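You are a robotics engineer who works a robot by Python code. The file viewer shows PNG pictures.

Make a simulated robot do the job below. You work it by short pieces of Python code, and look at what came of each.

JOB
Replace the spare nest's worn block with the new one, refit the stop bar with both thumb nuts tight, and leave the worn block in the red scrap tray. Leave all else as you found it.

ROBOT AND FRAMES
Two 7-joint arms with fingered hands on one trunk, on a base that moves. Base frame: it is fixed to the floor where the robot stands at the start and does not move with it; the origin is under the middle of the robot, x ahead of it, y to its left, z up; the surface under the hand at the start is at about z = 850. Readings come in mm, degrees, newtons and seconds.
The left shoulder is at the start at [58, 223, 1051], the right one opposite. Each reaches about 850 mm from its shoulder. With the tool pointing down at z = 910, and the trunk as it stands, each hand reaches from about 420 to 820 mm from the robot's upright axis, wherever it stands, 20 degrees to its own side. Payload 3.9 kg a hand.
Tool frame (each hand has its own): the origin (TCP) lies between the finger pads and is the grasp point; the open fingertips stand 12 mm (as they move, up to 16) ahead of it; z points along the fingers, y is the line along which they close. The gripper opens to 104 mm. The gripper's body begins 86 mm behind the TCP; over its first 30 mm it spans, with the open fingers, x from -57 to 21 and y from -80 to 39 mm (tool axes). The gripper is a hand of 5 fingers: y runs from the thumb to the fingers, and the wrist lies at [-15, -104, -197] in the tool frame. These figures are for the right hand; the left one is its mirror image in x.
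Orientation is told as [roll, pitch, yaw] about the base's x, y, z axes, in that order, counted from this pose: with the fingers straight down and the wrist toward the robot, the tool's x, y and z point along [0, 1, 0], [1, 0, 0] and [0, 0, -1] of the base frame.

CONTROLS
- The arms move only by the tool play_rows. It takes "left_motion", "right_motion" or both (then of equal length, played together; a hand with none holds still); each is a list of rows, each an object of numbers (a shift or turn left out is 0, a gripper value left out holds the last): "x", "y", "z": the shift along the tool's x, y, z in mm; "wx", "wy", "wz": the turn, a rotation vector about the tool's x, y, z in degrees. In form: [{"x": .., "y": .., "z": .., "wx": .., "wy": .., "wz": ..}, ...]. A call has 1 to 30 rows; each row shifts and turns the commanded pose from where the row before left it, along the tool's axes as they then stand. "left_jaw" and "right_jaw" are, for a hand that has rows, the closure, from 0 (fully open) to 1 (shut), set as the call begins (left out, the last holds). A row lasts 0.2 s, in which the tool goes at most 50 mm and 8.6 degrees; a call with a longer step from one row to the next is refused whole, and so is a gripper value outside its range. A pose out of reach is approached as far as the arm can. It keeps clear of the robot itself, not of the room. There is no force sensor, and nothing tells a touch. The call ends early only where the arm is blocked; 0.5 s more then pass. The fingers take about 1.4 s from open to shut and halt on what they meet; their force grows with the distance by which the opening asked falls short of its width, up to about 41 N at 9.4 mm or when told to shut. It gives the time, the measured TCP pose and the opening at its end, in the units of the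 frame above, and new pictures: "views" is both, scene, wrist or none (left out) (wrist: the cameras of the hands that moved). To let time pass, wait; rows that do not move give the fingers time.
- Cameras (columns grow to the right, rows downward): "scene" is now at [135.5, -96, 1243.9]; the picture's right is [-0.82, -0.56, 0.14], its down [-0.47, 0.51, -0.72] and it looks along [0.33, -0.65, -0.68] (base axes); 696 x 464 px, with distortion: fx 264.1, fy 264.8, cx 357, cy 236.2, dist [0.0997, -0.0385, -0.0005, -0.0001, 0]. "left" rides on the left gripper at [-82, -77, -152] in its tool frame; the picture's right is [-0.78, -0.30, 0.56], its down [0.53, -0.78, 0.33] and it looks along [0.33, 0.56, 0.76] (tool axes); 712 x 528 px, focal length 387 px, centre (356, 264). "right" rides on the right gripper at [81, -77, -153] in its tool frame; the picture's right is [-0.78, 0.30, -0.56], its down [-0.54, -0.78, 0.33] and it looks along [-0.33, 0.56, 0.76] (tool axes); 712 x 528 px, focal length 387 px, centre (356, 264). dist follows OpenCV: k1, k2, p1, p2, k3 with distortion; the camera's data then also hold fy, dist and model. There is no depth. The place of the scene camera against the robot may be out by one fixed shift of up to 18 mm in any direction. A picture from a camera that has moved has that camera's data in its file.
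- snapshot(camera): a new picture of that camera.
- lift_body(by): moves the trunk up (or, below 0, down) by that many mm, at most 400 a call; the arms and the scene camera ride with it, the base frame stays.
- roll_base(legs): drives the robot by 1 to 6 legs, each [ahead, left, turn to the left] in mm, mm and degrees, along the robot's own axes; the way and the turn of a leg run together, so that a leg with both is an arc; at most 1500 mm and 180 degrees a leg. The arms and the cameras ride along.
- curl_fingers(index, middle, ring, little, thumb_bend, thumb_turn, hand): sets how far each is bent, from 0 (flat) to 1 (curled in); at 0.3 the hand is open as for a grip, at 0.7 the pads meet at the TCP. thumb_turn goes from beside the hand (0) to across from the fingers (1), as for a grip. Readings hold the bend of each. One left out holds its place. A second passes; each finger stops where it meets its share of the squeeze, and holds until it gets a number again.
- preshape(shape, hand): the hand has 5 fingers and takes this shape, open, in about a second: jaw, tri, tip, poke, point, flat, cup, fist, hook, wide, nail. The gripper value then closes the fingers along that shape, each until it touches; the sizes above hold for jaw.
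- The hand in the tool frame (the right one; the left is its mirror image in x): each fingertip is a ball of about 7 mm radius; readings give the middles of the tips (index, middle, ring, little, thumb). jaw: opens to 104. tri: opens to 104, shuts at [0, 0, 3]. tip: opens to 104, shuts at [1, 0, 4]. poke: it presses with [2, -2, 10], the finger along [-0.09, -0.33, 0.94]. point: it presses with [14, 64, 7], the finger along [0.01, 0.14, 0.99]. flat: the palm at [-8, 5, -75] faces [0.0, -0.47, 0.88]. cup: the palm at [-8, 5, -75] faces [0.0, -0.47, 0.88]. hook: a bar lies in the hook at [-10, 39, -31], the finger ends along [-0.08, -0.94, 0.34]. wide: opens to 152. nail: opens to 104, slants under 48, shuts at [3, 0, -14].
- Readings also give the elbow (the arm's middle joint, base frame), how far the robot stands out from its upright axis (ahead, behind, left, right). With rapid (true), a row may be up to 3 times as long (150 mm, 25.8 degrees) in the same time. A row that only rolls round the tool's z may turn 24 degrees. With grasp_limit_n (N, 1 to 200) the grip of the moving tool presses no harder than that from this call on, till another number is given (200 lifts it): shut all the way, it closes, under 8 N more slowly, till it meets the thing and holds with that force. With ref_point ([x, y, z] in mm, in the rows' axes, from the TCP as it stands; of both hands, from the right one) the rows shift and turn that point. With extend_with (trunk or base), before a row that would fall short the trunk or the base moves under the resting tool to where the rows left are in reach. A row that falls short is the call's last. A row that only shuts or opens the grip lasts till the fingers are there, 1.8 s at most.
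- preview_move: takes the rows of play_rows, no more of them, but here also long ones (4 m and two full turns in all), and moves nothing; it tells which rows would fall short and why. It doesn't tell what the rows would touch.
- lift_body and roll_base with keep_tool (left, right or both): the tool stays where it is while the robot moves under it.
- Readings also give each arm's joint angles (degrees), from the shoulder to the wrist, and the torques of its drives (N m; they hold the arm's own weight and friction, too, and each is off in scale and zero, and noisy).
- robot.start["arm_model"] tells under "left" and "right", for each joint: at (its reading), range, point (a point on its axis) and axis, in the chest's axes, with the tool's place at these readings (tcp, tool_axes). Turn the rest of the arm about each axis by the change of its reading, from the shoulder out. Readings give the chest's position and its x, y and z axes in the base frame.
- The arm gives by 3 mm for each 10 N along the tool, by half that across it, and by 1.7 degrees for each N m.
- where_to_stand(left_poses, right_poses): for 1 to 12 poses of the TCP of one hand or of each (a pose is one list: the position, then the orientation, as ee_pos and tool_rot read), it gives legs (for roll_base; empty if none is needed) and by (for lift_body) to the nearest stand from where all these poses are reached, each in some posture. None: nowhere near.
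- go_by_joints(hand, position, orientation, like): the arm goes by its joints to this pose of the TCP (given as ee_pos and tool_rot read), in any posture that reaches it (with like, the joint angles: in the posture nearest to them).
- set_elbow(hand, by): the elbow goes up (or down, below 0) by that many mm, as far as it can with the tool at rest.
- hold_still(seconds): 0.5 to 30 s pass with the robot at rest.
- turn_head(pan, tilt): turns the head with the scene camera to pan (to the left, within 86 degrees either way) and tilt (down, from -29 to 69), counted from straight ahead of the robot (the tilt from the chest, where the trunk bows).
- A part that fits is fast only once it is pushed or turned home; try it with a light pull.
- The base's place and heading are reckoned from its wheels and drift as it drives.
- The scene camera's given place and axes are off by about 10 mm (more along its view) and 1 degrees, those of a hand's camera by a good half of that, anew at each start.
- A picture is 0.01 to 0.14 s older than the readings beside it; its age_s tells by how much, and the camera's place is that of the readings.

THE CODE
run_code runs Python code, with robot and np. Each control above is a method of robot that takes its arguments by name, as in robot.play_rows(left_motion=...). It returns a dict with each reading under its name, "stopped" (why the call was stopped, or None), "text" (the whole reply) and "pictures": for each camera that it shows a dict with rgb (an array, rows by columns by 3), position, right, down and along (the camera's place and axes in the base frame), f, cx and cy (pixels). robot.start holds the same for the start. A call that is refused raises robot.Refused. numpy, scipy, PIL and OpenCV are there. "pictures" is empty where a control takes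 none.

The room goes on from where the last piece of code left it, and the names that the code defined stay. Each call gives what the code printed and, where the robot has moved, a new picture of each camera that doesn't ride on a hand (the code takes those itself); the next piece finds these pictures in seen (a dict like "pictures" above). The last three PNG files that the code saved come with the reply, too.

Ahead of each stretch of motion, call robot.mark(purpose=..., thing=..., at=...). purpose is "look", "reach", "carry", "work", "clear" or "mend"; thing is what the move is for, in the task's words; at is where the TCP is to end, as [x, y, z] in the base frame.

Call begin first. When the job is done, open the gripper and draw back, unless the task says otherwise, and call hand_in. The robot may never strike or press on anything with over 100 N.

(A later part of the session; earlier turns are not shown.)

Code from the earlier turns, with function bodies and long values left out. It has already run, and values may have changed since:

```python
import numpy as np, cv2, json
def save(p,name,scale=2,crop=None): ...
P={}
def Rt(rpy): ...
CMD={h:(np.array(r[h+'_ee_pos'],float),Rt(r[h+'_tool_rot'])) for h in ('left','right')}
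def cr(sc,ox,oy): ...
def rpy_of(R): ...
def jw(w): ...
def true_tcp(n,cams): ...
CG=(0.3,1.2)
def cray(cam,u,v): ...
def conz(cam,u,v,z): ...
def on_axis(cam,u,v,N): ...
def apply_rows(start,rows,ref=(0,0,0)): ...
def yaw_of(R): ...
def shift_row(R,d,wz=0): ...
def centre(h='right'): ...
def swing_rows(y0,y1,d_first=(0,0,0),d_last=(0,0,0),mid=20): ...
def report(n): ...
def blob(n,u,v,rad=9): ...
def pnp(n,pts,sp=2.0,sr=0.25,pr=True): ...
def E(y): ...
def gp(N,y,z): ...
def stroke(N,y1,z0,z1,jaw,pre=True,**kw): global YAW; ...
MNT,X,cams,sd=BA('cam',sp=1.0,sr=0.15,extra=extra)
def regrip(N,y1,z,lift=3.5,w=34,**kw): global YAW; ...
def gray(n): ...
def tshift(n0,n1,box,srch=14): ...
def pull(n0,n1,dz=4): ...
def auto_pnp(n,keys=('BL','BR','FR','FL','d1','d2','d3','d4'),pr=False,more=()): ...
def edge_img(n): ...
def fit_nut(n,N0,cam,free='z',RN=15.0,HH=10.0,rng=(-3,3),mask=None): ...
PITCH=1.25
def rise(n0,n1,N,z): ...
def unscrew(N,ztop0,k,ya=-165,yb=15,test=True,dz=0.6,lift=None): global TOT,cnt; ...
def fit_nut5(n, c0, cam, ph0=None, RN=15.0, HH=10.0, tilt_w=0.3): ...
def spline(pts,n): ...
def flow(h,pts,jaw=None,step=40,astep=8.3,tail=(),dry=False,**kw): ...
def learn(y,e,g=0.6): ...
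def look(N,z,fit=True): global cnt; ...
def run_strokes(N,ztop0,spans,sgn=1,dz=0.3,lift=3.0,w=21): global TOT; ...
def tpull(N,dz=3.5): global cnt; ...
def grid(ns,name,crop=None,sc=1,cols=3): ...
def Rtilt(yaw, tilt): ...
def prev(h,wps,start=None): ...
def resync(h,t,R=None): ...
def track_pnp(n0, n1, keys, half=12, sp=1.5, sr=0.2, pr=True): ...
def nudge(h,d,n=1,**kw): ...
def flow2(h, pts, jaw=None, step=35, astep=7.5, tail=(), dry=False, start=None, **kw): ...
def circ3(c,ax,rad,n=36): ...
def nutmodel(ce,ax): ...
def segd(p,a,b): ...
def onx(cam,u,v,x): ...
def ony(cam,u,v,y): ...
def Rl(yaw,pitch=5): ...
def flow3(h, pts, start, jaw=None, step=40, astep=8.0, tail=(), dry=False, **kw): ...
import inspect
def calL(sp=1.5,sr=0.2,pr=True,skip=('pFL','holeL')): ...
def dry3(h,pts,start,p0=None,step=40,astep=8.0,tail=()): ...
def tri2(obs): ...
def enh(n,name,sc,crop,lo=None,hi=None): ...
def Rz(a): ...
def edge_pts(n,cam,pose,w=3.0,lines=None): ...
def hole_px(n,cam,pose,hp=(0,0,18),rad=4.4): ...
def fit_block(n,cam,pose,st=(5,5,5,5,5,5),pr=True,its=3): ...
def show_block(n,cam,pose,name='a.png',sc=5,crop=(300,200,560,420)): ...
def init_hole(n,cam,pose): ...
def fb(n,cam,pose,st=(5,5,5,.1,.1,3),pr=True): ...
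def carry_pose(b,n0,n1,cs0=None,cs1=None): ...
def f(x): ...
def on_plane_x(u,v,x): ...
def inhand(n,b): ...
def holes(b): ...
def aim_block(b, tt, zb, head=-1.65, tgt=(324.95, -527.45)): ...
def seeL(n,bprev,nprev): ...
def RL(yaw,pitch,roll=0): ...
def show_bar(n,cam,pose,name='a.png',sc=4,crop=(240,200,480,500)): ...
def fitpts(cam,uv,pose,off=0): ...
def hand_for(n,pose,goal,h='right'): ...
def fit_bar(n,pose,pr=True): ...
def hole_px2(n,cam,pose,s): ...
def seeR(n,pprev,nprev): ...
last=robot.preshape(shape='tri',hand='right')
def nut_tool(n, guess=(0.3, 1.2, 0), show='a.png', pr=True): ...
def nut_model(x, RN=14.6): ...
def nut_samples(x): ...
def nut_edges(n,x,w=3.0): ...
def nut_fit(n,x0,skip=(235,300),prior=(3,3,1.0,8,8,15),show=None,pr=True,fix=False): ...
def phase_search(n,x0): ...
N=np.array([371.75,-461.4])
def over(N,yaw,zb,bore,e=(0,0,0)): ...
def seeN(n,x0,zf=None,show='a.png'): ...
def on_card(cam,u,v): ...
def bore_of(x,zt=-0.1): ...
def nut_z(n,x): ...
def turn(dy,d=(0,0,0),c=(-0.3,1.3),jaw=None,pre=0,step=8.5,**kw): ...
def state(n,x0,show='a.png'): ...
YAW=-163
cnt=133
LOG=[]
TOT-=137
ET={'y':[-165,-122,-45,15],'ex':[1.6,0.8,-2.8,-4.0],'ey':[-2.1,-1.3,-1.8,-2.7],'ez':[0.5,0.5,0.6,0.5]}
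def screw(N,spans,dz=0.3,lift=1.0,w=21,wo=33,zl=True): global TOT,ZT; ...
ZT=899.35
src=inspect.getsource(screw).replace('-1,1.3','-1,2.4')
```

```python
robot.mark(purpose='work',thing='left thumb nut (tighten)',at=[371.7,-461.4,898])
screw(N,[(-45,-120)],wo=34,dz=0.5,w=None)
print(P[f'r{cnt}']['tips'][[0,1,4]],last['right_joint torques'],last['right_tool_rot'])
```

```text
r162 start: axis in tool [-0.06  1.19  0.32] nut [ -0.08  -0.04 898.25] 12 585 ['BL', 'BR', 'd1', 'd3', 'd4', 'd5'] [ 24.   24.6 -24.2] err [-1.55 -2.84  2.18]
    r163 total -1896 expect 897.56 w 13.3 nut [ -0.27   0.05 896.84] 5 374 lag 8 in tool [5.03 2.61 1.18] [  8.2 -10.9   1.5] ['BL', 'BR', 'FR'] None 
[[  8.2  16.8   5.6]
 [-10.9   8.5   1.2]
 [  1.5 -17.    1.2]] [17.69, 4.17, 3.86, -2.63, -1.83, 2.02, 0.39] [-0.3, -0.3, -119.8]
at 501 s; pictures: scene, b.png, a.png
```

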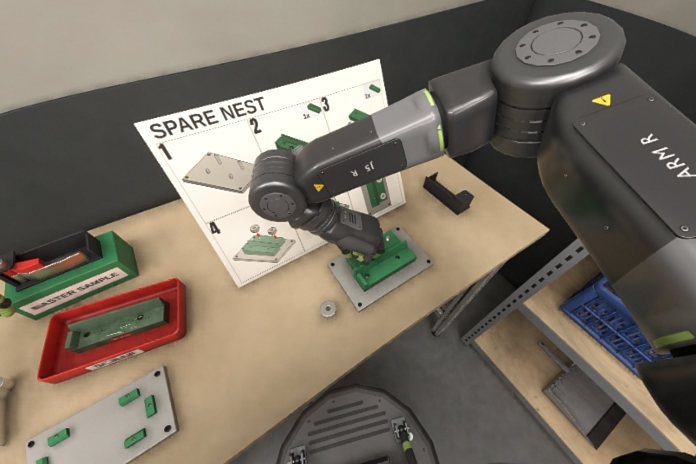

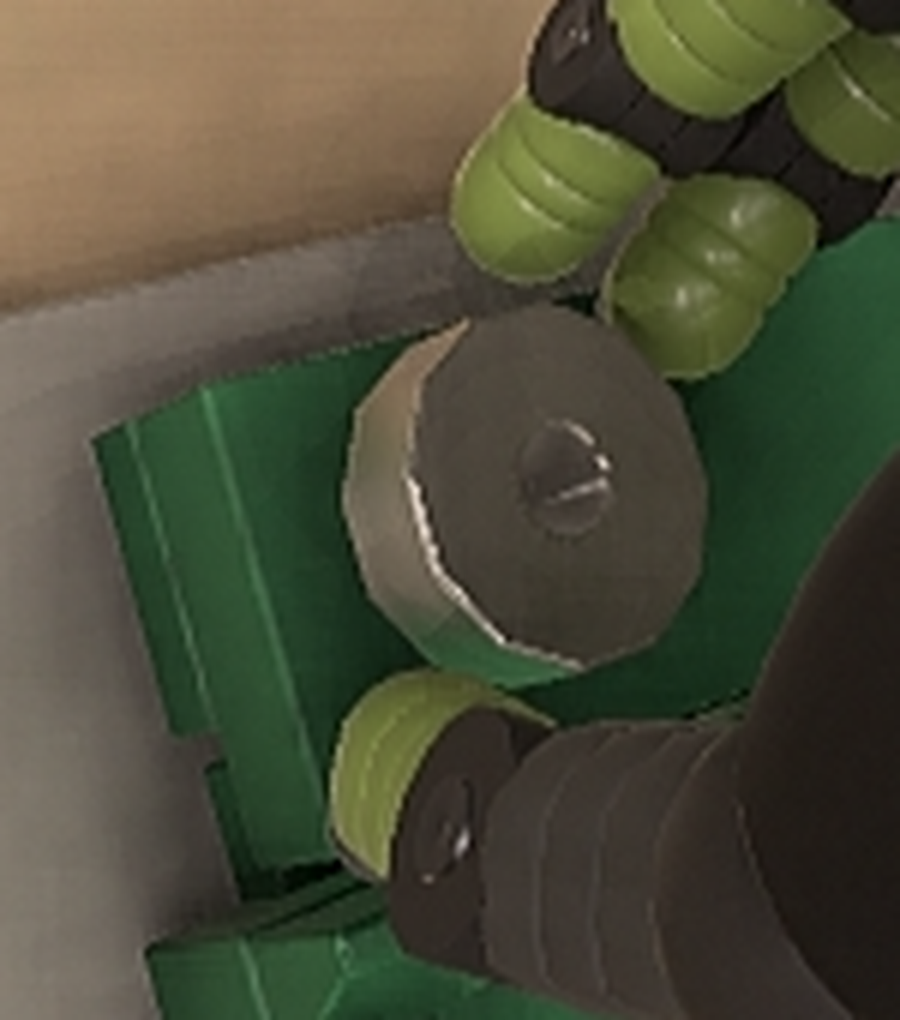

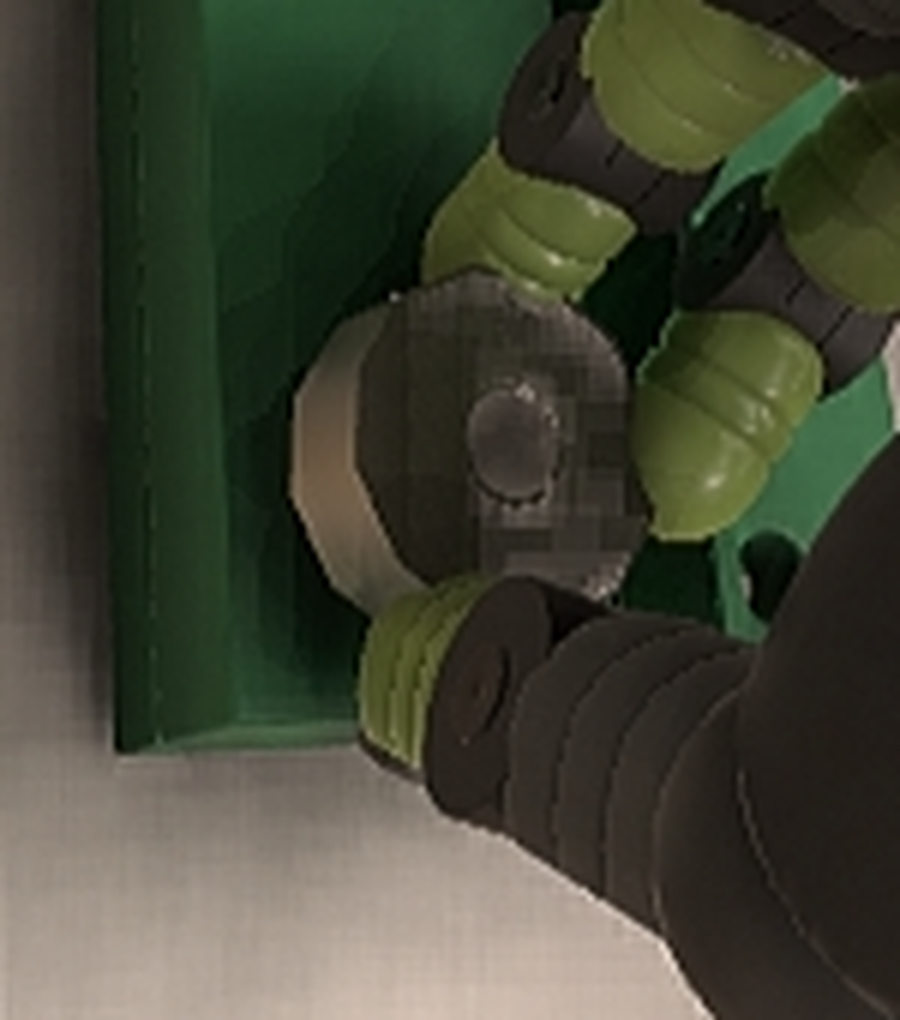

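```python
ET['ex'][1]=0.2;ET['ey'][1]=-1.1;print(ET)
def phase_of(n,z):
    t,R=true_tcp(n,cams);g=R.T@(np.r_[N,z]-t);x=phase_search(n,[g[0],g[1],g[2],0,1.5,0]);x,(an,res)=nut_fit(n,x,pr=False)
    pa=nut_z(n,x);return round((rpy_of(R)[2]+90-x[5])%30,1),round(pa[2],2),round(float(np.sqrt(np.mean(res**2))),2)
ZT=897.7
regrip(N,-45,ZT+0.3,lift=1.0,w=34,quiet=True)
n,t,R,c,ph,sc,used=look(N,ZT);print(n,'axis in tool',R.T@(np.r_[N,ZT]-t),c-np.r_[N,0],ph,sc,P[n]['tips'][[0,1,4]].tolist())
for k in ('r152','r154','r156','r158','r160','r162',n): print(k,phase_of(k,898))
save(P[n],'a.png',6,(270,260,420,430))
for k in range(50,60):
    kk=f'r{k}';t_,R_,u_=auto_pnp(kk);print(kk,t_.round(1),round(rpy_of(R_)[2]),P[kk]['tips'][[0,1,4]].tolist(),phase_of(kk,897.8) if abs(t_[1]+461)<8 and t_[2]<903 else '')
```

```text
{'y': [-165, -122, -45, 15], 'ex': [np.float64(1.6), 0.2, np.float64(-1.6850823467196154), np.float64(-4.0)], 'ey': [np.float64(-2.1), -1.1, np.float64(-2.9059683005626726), np.float64(-2.7)], 'ez': [np.float64(2.0), np.float64(2.315202334369186), np.float64(2.2474130595140616), np.float64(0.5)]}
r164 axis in tool [0.73 1.44 1.19] [  0.06  -0.01 899.27] 6.12173497830227 497.9729998356911 [[7.1, 23.6, 4.2], [-8.2, 24.8, 4.2], [0.8, -24.6, 2.8]]
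r152 (np.float64(16.9), np.float64(899.98), 0.32)
r154 (np.float64(3.4), np.float64(899.12), 0.48)
r156 (np.float64(21.4), np.float64(899.37), 0.35)
r158 (np.float64(12.1), np.float64(899.25), 0.29)
r160 (np.float64(24.6), np.float64(898.97), 0.38)
r162 (np.float64(12.0), np.float64(898.84), 0.26)
r164 (np.float64(11.7), np.float64(898.52), 0.3)
r50 [ 367.3 -538.1  928.4] 14 [[8.7, 19.0, 4.4], [-9.1, 17.4, 3.3], [0.3, -18.8, 3.3]] 
r51 [ 310.6 -357.9  862.6] -25 [[8.7, 19.0, 4.4], [-9.1, 17.4, 3.3], [-0.4, -20.5, 3.1]] 
r52 [ 310.8 -356.6  860.9] -25 [[7.9, 25.9, 2.7], [-8.6, 22.2, 1.5], [1.3, -19.7, 0.9]] 
r53 [ 369.2 -461.3  900.3] -121 [[8.7, 27.1, 4.2], [-8.7, 25.8, 1.3], [0.2, -28.9, 2.5]] (np.float64(28.3), np.float64(897.58), 0.48)
r54 [ 371.3 -456.3  896.3] -113 [[7.8, 22.0, 2.7], [-8.9, 18.1, 0.9], [-1.0, -17.0, 1.0]] (np.float64(1.9), np.float64(897.37), 0.66)
r55 [ 370.1 -457.   894.4] -87 [[5.2, 19.5, 4.2], [-13.0, 12.5, 1.5], [7.0, -15.0, 2.3]] (np.float64(5.7), np.float64(897.53), 0.46)
r56 [ 364.7 -462.2  893.8] -46 [[3.2, 19.9, 3.0], [-8.4, 11.9, 1.3], [10.0, -15.2, 1.9]] (np.float64(16.9), np.float64(897.57), 0.79)
r57 [ 371.8 -459.1  895.6] -113 [[9.2, 24.4, 3.9], [-8.6, 24.6, 3.9], [-0.8, -26.1, 3.2]] (np.float64(4.3), np.float64(898.25), 0.67)
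r58 [ 369.2 -462.3  896.8] -43 [[10.0, 16.3, 3.4], [-8.1, 12.6, 3.2], [-0.8, -18.4, 1.1]] (np.float64(8.7), np.float64(898.4), 0.48)
Traceback (most recent call last):
  File "code155", line 12, in <module>
    kk=f'r{k}';t_,R_,u_=auto_pnp(kk);print(kk,t_.round(1),round(rpy_of(R_)[2]),P[kk]['tips'][[0,1,4]].tolist(),phase_of(kk,897.8) if abs(t_[1]+461)<8 and t_[2]<903 else '')
                        ~~~~~~~~^^^^
  File "code39", line 4, in auto_pnp
    cam=camof(n);pts=list(more);g=gray(n);used=[]
  File "code27", line 14, in camof
    t,R=tcp_of(n,'cam');m=MNT[hand_of(n)];return t+R@m[0],R@m[1]
        ~~~~~~^^^^^^^^^
  File "code18", line 19, in tcp_of
    p=P[n]
      ~^^^
KeyError: 'r59'
at 504 s; pictures: scene, a.png
```

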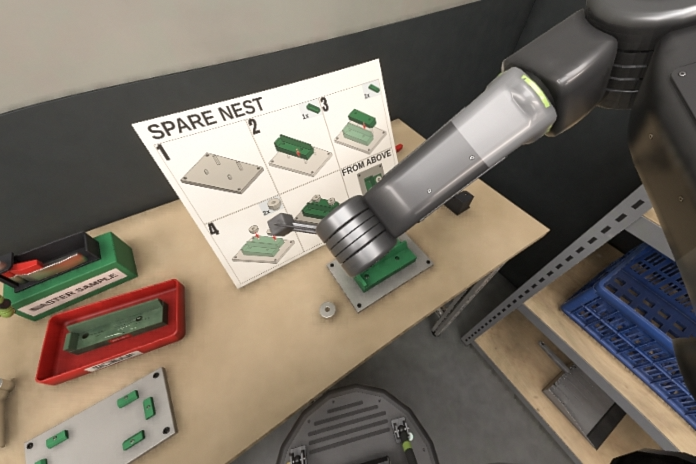

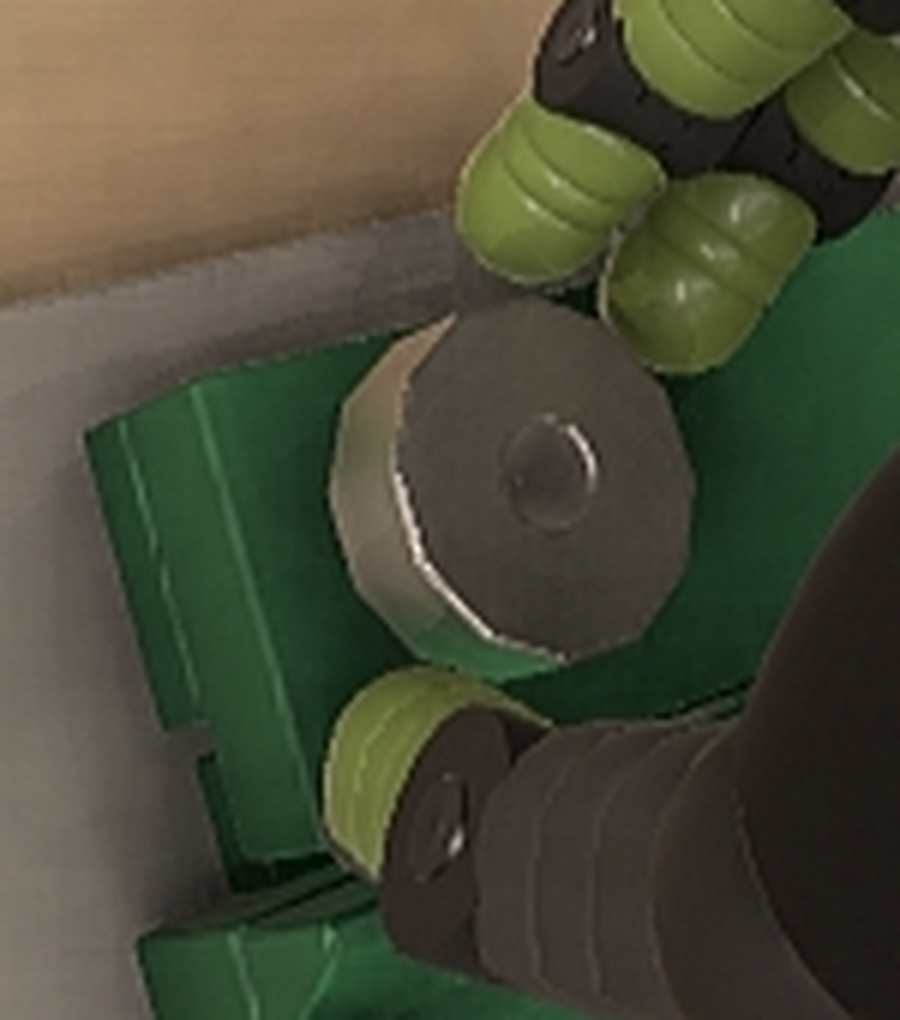

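```python
robot.mark(purpose='work',thing='left thumb nut (screw down)',at=[371.7,-461.4,898])
def cyc(yb=-120,w=21,dz=0.3,ya=-45,back=True):
    global TOT,ZT
    r=stroke(N,yb,ZT+dz,ZT+dz+PITCH*(yb-YAW)/360,jw(w) if w else 1.0,quiet=True)
    n,t,R,c,ph,sc,used=look(N,ZT,False);tp=P[n]['tips'][[0,1,4]];ax=R.T@(np.r_[N,ZT]-t)
    ang=np.degrees(np.arctan2((tp[:,0]-ax[0])*[1,1,-1],np.abs(tp[:,1]-ax[1])))-[27,-27,0]
    print(n,'end: axis in tool',ax,'w',r['right_width'],'tips',tp.tolist(),'finger lag',ang.round(0),'nut',phase_of(n,ZT),'yaw',round(rpy_of(R)[2],1),r['stopped'])
    save(P[n],'a.png',6,(270,260,420,430))
    if not back or r['stopped']: return ang
    regrip(N,ya,ZT+dz,lift=1.0,w=34,quiet=True)
    n,t,R,c,ph,sc,used=look(N,ZT,False);et=t-CMD['right'][0];et[2]=np.clip(et[2],-1,2.6);learn(ya,et,0.4)
    print('   ',n,'start: axis in tool',R.T@(np.r_[N,ZT]-t),'nut',phase_of(n,ZT));save(P[n],'b.png',6,(270,260,420,430));return ang
ZT=897.9
a=cyc()
if a.mean()<8: a=cyc()
```

```text
r165 end: axis in tool [1.84 0.89 1.17] w 24.8 tips [[7.9, 17.0, 4.4], [-9.3, 17.3, 2.5], [-3.0, -19.9, 2.0]] finger lag [-6. -7. 13.] nut (np.float64(2.5), np.float64(897.35), 0.45) yaw -119.6 None
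    r166 start: axis in tool [-0.37  2.59  1.7 ] nut (np.float64(3.6), np.float64(897.78), 0.33)
r167 end: axis in tool [1.75 1.37 0.94] w 22.8 tips [[8.4, 17.6, 2.6], [-8.2, 17.5, 2.8], [-2.5, -19.0, 3.0]] finger lag [-5. -5. 12.] nut (np.float64(2.1), np.float64(897.22), 0.56) yaw -119.4 None
    r168 start: axis in tool [0.74 1.65 1.27] nut (np.float64(3.9), np.float64(898.07), 0.39)
at 515 s; pictures: scene, a.png, b.png
```

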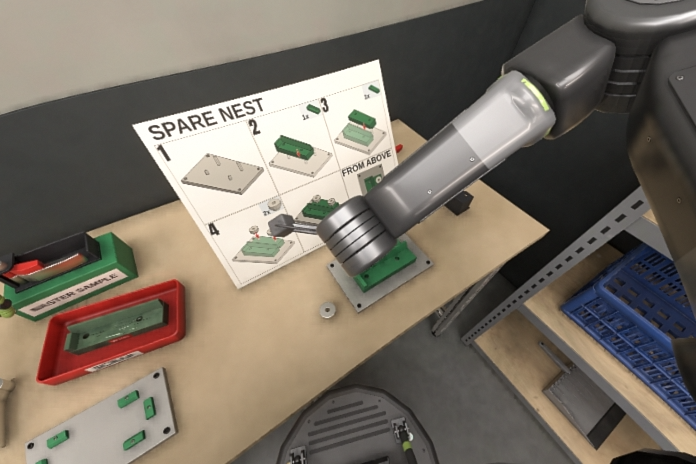

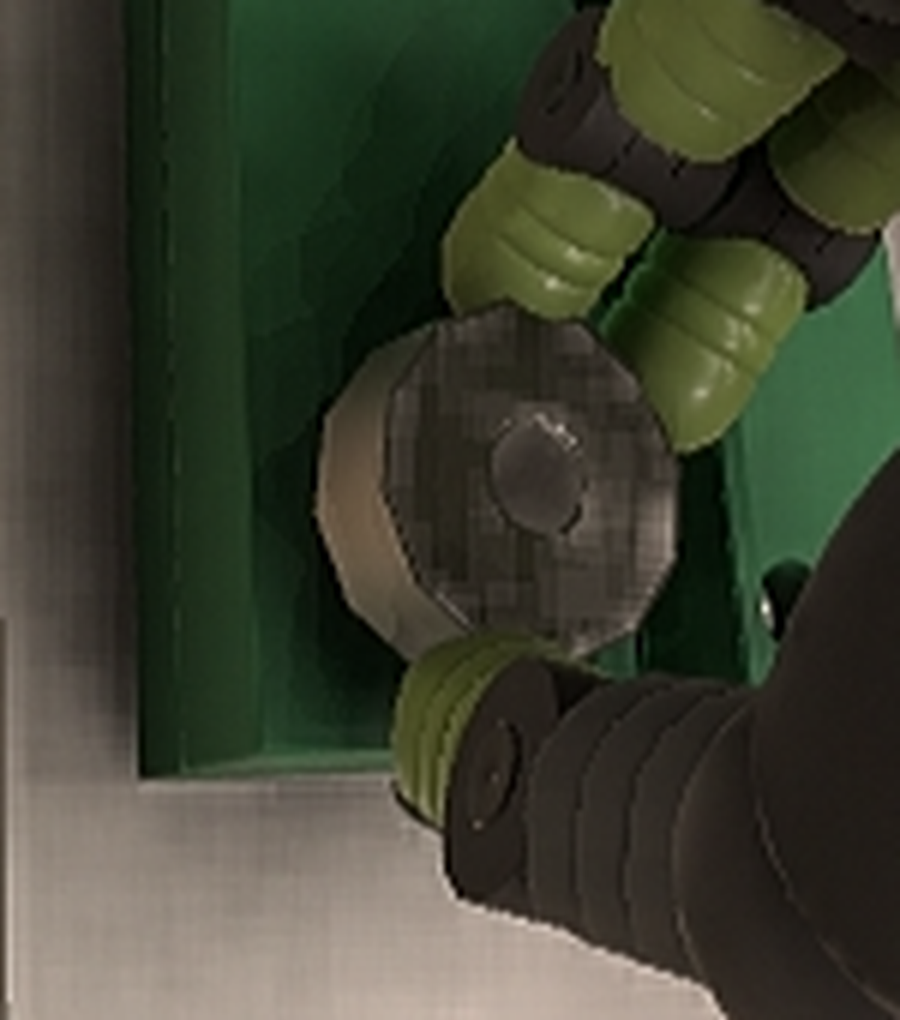

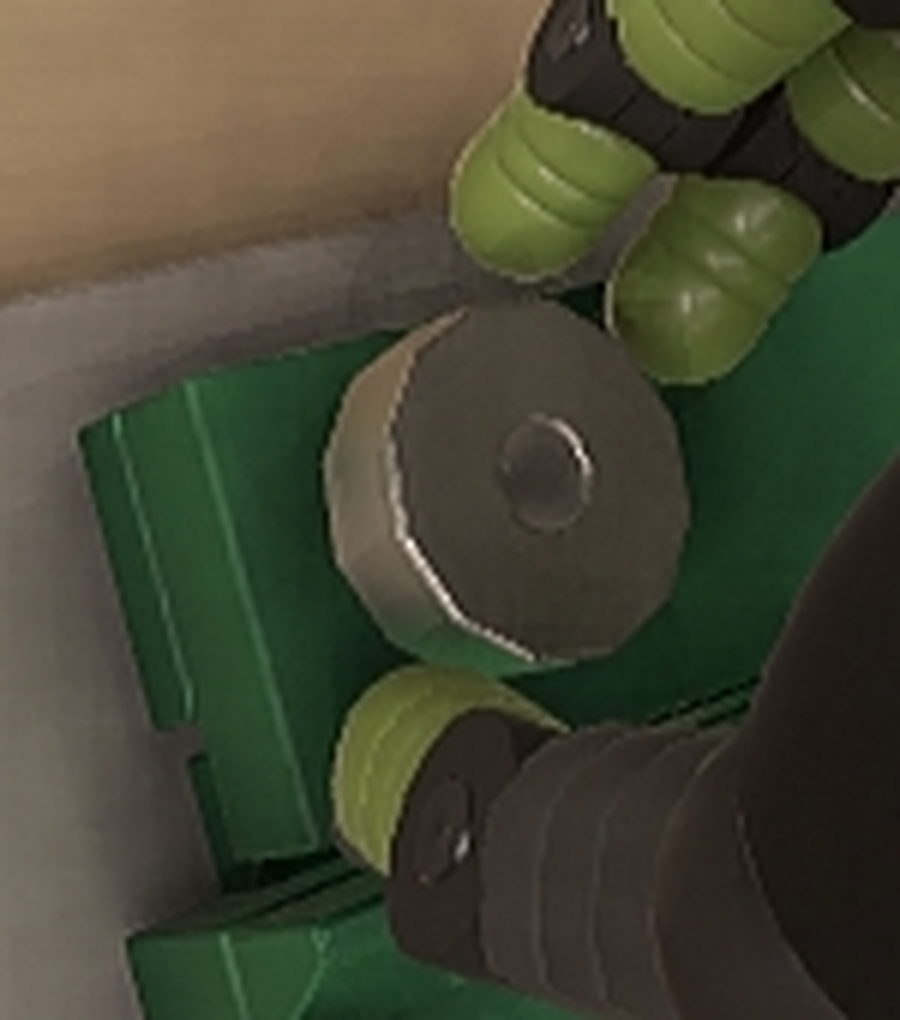

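```python
robot.mark(purpose='work',thing='left thumb nut (tighten)',at=[371.7,-461.4,898])
def tighten(dy=-42,w=15,d0=(1.0,0,0.9),d1=(1.5,0,0)):
    global YAW
    r=nudge('right',CMD['right'][1]@np.array(d0,float),1,jaw=jw(w),quiet=True)
    r=turn(dy,Rt([0,0,YAW+dy/2])@np.array(d1,float),c=CG,step=7,quiet=True);YAW+=dy
    n,t,R,c,ph,sc,used=look(N,ZT,False);tp=P[n]['tips'][[0,1,4]];ax=R.T@(np.r_[N,ZT]-t)
    ang=np.degrees(np.arctan2((tp[:,0]-ax[0])*[1,1,-1],np.abs(tp[:,1]-ax[1])))-[27,-27,0]
    print(n,'end: axis in tool',ax,'w',r['right_width'],'tips',tp.tolist(),'finger lag',ang.round(0),'nut',phase_of(n,ZT),'yaw',round(rpy_of(R)[2],1),YAW,r['stopped'],r['right_joint torques'])
    save(P[n],'a.png',6,(270,260,420,430))
ZT=897.6
tighten()
```

```text
r169 end: axis in tool [-1.12  1.88  0.94] w 19.8 tips [[8.4, 16.6, 3.7], [-9.3, 16.7, 3.8], [-5.1, -19.3, 1.7]] finger lag [ 6. -2. 11.] nut (np.float64(17.9), np.float64(897.31), 0.56) yaw -86.8 -87 None [16.11, -0.19, 7.16, -1.65, -1.14, 0.15, 0.34]
at 517 s; pictures: scene, a.png
```

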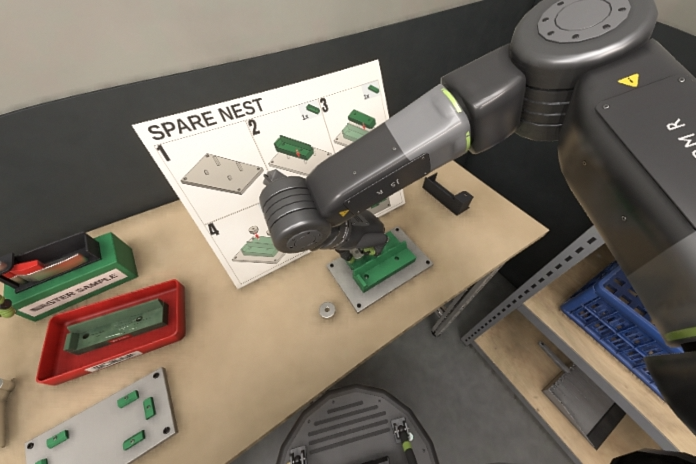

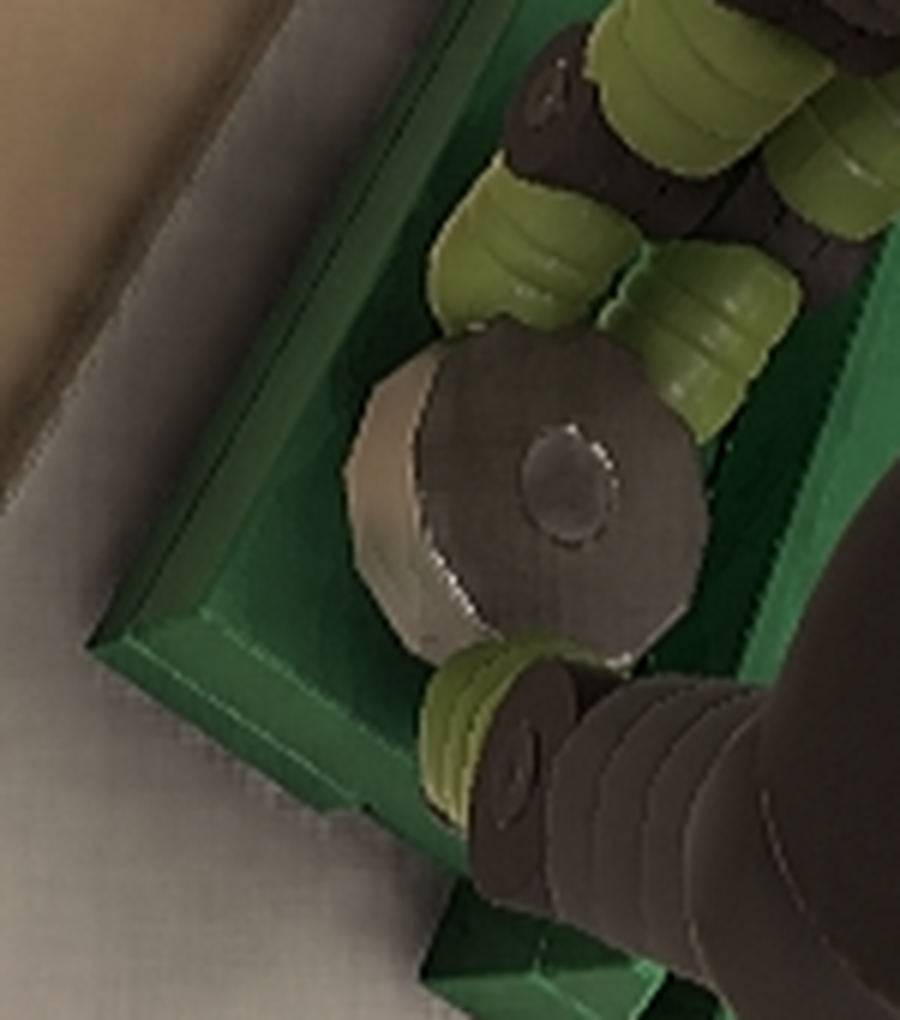

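```python
def more(dy,d1=(0,0,0),jaw=None):
    global YAW
    r=turn(dy,Rt([0,0,YAW+dy/2])@np.array(d1,float),c=CG,step=7,quiet=True,jaw=jaw);YAW+=dy
    n,t,R,c,ph,sc,used=look(N,ZT,False);tp=P[n]['tips'][[0,1,4]];ax=R.T@(np.r_[N,ZT]-t)
    ang=np.degrees(np.arctan2((tp[:,0]-ax[0])*[1,1,-1],np.abs(tp[:,1]-ax[1])))-[27,-27,0]
    print(n,'end: axis in tool',ax,'w',r['right_width'],'tips',tp.tolist(),'finger lag',ang.round(0),'nut',phase_of(n,ZT),'yaw',round(rpy_of(R)[2],1),YAW,r['stopped'],r['right_joint torques'])
    save(P[n],'a.png',6,(270,260,420,430))
more(-30,(-1.0,0,0.3))
```

```text
r170 end: axis in tool [-5.24  1.06 -0.08] w 20.2 tips [[8.2, 11.5, 2.4], [-10.6, 17.5, 3.0], [13.6, -8.8, -0.5]] finger lag [ 25.   9. -62.] nut (np.float64(9.8), np.float64(898.88), 0.84) yaw -116.9 -117 None [14.05, -3.12, 7.51, 0.94, 1.0, -0.46, -0.04]
at 519 s; pictures: scene, a.png
```

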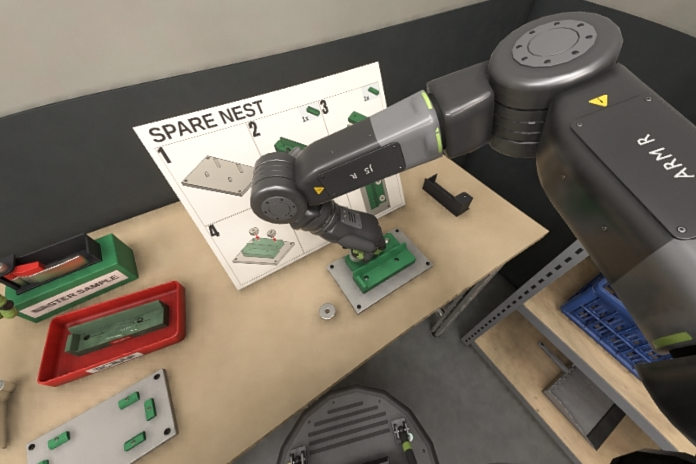

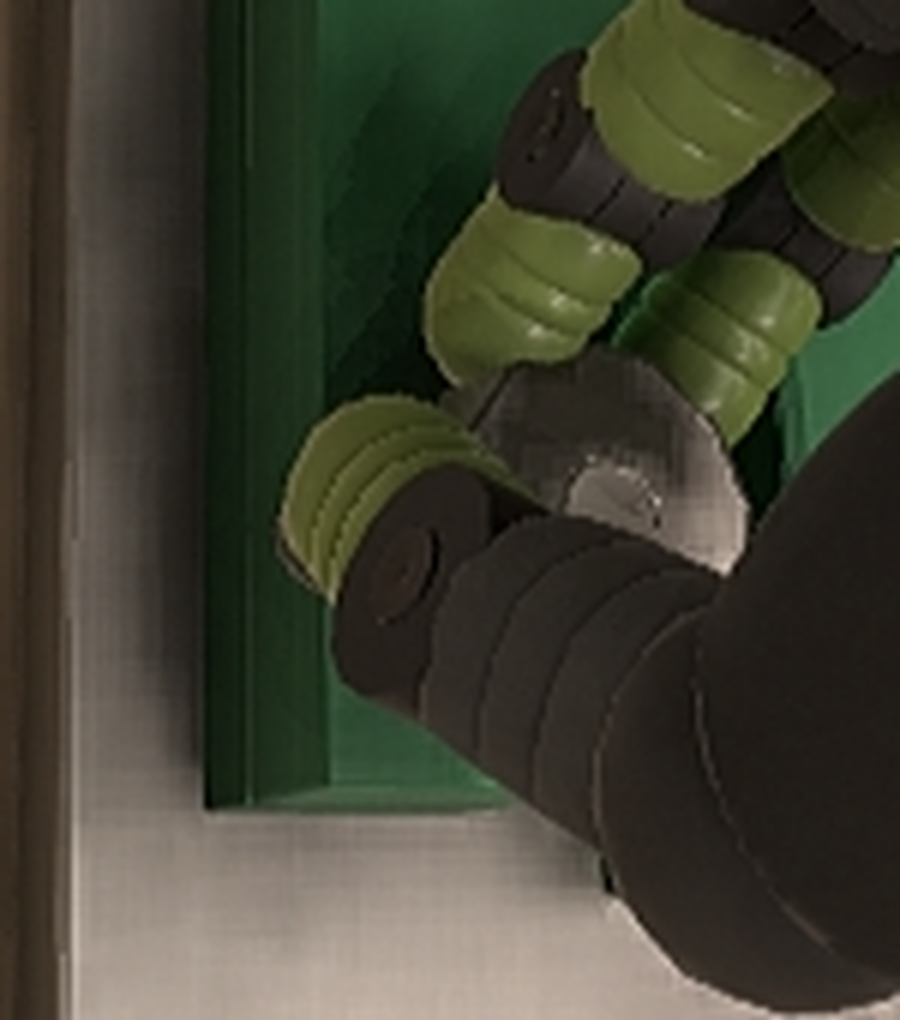

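```python
def restart(ya=-45,dz=0.0):
    regrip(N,ya,ZT+dz,lift=1.0,w=34,quiet=True)
    n,t,R,c,ph,sc,used=look(N,ZT,False);et=t-CMD['right'][0]
    print('   ',n,'start: axis in tool',R.T@(np.r_[N,ZT]-t),'nut',phase_of(n,ZT),'err',et,P[n]['tips'][[0,1,4]].tolist());save(P[n],'b.png',6,(270,260,420,430))
    return R.T@(np.r_[N,ZT]-t)
ax=restart()
grid(['r168','r171'],'a.png',crop=(300,290,400,390),sc=8,cols=2)
```

```text
r171 start: axis in tool [ 0.69 -0.06  0.56] nut (np.float64(4.9), np.float64(898.57), 0.3) err [-1.52 -3.49  3.03] [[9.2, 24.4, 3.9], [-9.0, 24.4, 3.7], [0.4, -25.0, 3.3]]
at 522 s; pictures: scene, b.png, a.png
```

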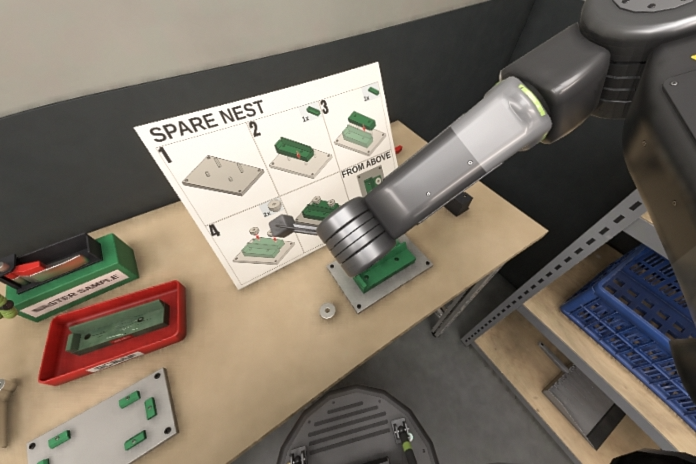

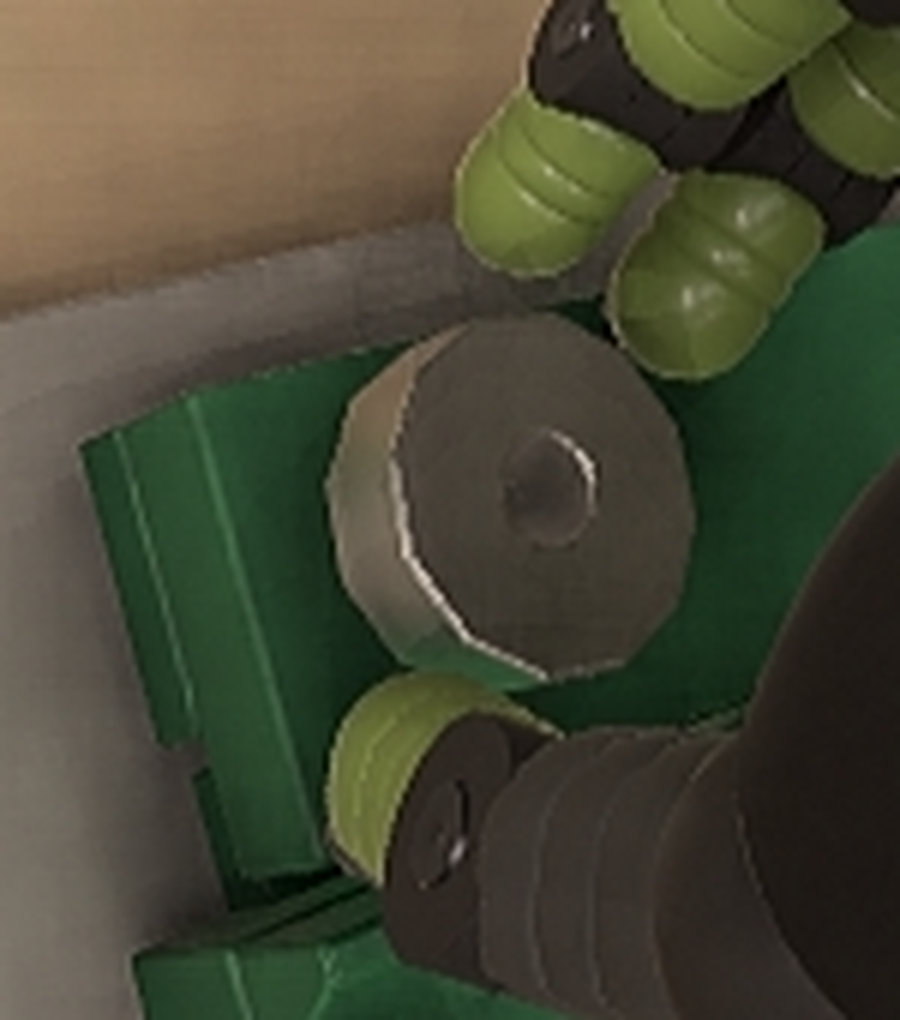

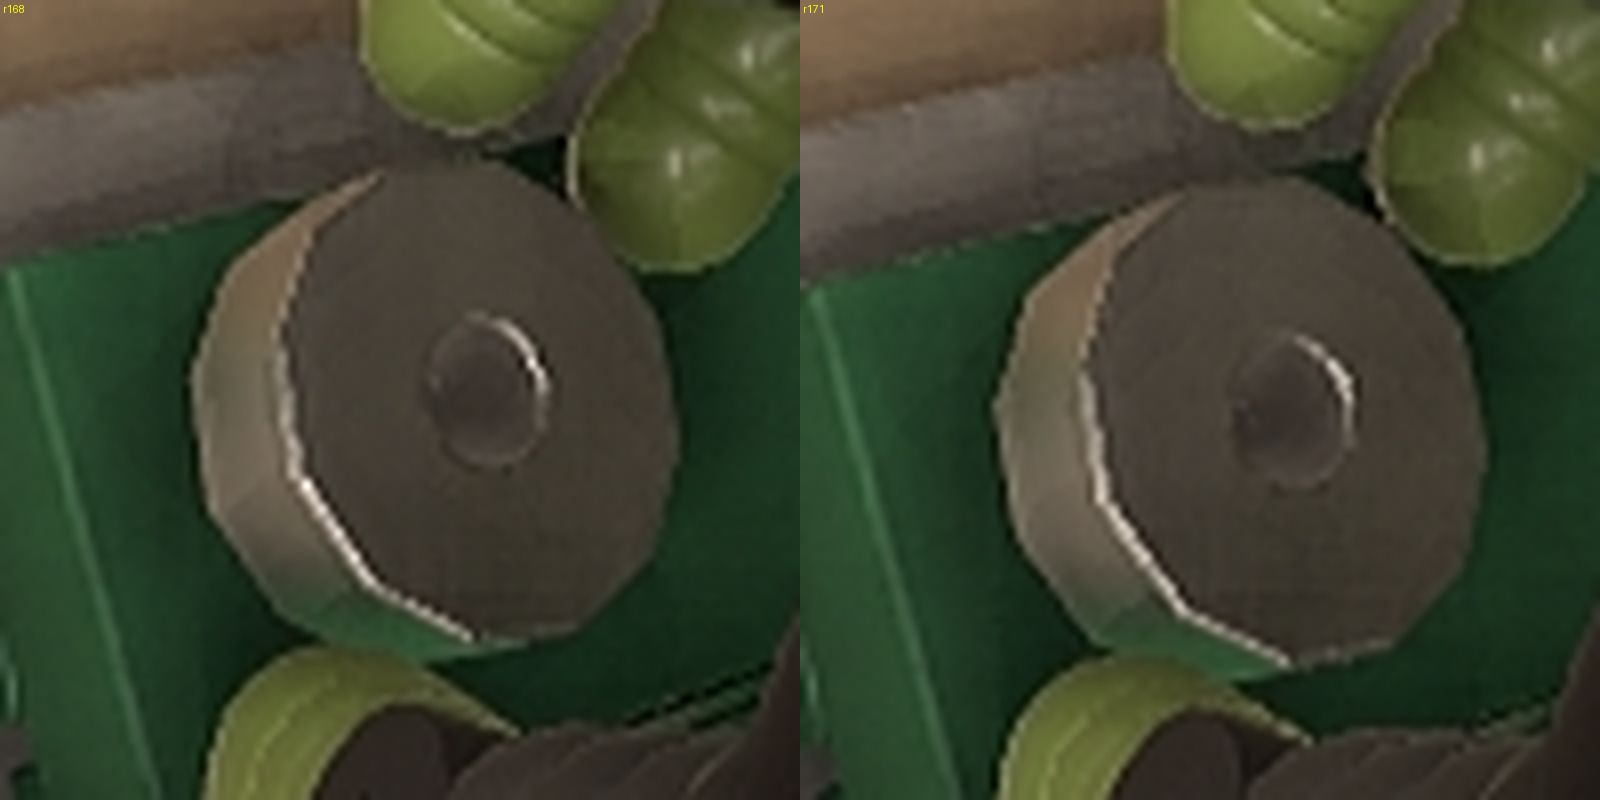

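```python
def endlook(r=None):
    n,t,R,c,ph,sc,used=look(N,ZT,False);tp=P[n]['tips'][[0,1,4]];ax=R.T@(np.r_[N,ZT]-t)
    ang=np.degrees(np.arctan2((tp[:,0]-ax[0])*[1,1,-1],np.abs(tp[:,1]-ax[1])))-[27,-27,0]
    print(n,'end: axis in tool',ax,'w',last['right_width'],'tips',tp.tolist(),'finger lag',ang.round(0),'nut',phase_of(n,ZT),'yaw',round(rpy_of(R)[2],1),YAW,last['stopped'],last['right_joint torques'])
    save(P[n],'a.png',6,(270,260,420,430));return ax
def firm(ax,dy=-42,w=15):
    global YAW
    d0=np.array(ax)-[0.5,1.3,-0.2]
    nudge('right',CMD['right'][1]@d0,1,jaw=jw(w),quiet=True)
    d=-(E(YAW+dy)-E(YAW))*[1,1,0];turn(dy,d,c=CG,step=7,quiet=True);YAW+=dy
    return endlook()
ax=firm(ax)
```

```text
r172 end: axis in tool [-1.98  2.26 -0.29] w 19.9 tips [[10.0, 15.3, 2.7], [-9.6, 17.2, 3.4], [-1.8, -18.3, 1.6]] finger lag [16. -0. -1.] nut (np.float64(2.4), np.float64(897.85), 0.39) yaw -86.4 -87 None [13.58, 0.95, 4.33, 0.73, 0.93, 1.51, 0.07]
at 524 s; pictures: scene, a.png
```

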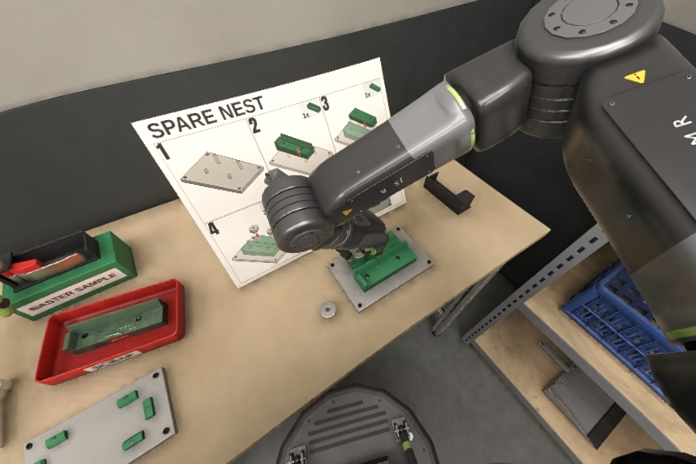

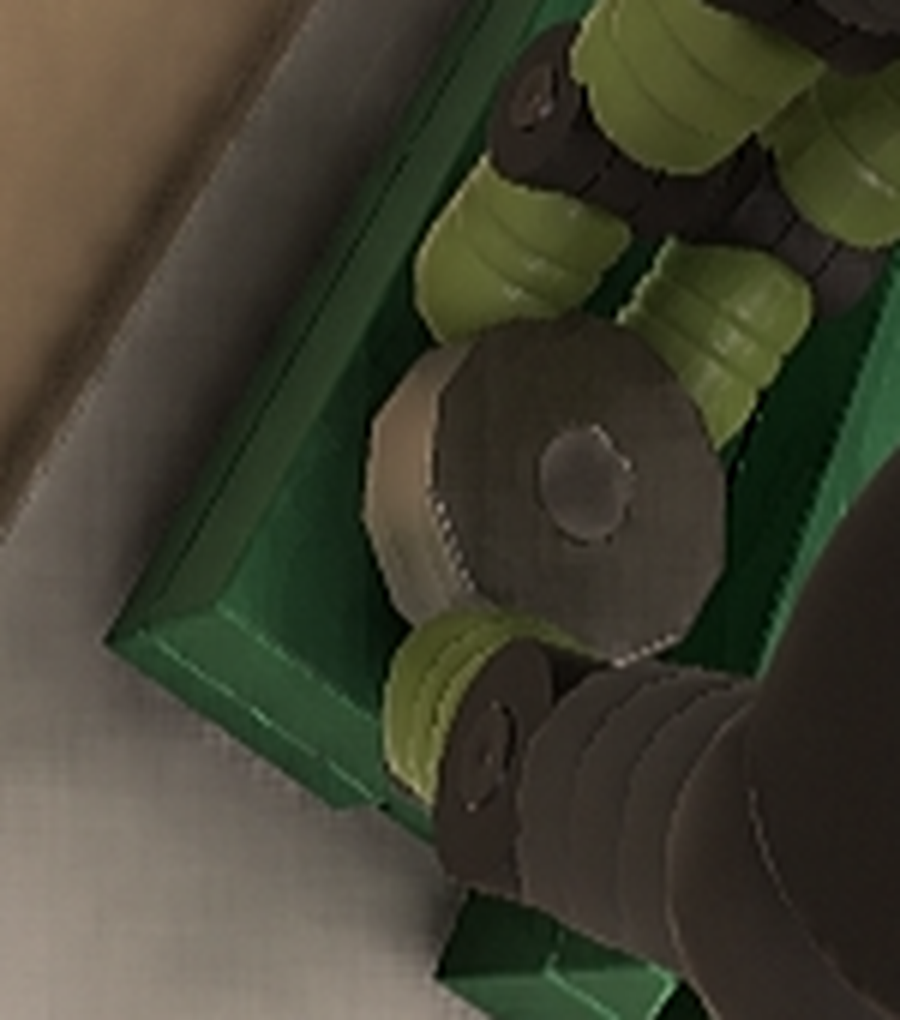

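```python
def step_(ax,dy=-10,g=0.6):
    global YAW
    d=CMD['right'][1]@((np.array(ax)-[0.5,1.8,0])*[g,0,0])-(E(YAW+dy)-E(YAW))*[1,1,0]
    turn(dy,d,c=CG,step=6,quiet=True);YAW+=dy;return endlook()
ax=step_(ax,-11)
if abs(ax[0])<3.2: ax=step_(ax,-11)
grid([f'r{k}' for k in range(172,cnt+1)],'b.png',crop=(300,290,410,390),sc=6,cols=3)
```

```text
r173 end: axis in tool [ 2.62  1.35 -0.14] w 19.1 tips [[10.0, 15.9, 3.7], [-8.6, 14.2, 2.7], [-0.6, -19.4, 3.4]] finger lag [ -0. -14.   9.] nut (np.float64(2.0), np.float64(897.2), 0.54) yaw -97.4 -98 None [15.2, 1.33, 4.58, -0.05, 0.05, 1.16, 0.17]
r174 end: axis in tool [ 1.88  1.26 -0.11] w 19.8 tips [[9.0, 16.2, 3.2], [-9.7, 15.9, 3.0], [-3.3, -19.5, 2.2]] finger lag [ -2. -11.  14.] nut (np.float64(3.9), np.float64(897.15), 0.74) yaw -108.3 -109 None [15.63, 1.19, 4.74, -1.46, -0.7, 1.2, 0.45]
at 526 s; pictures: scene, a.png, b.png
```

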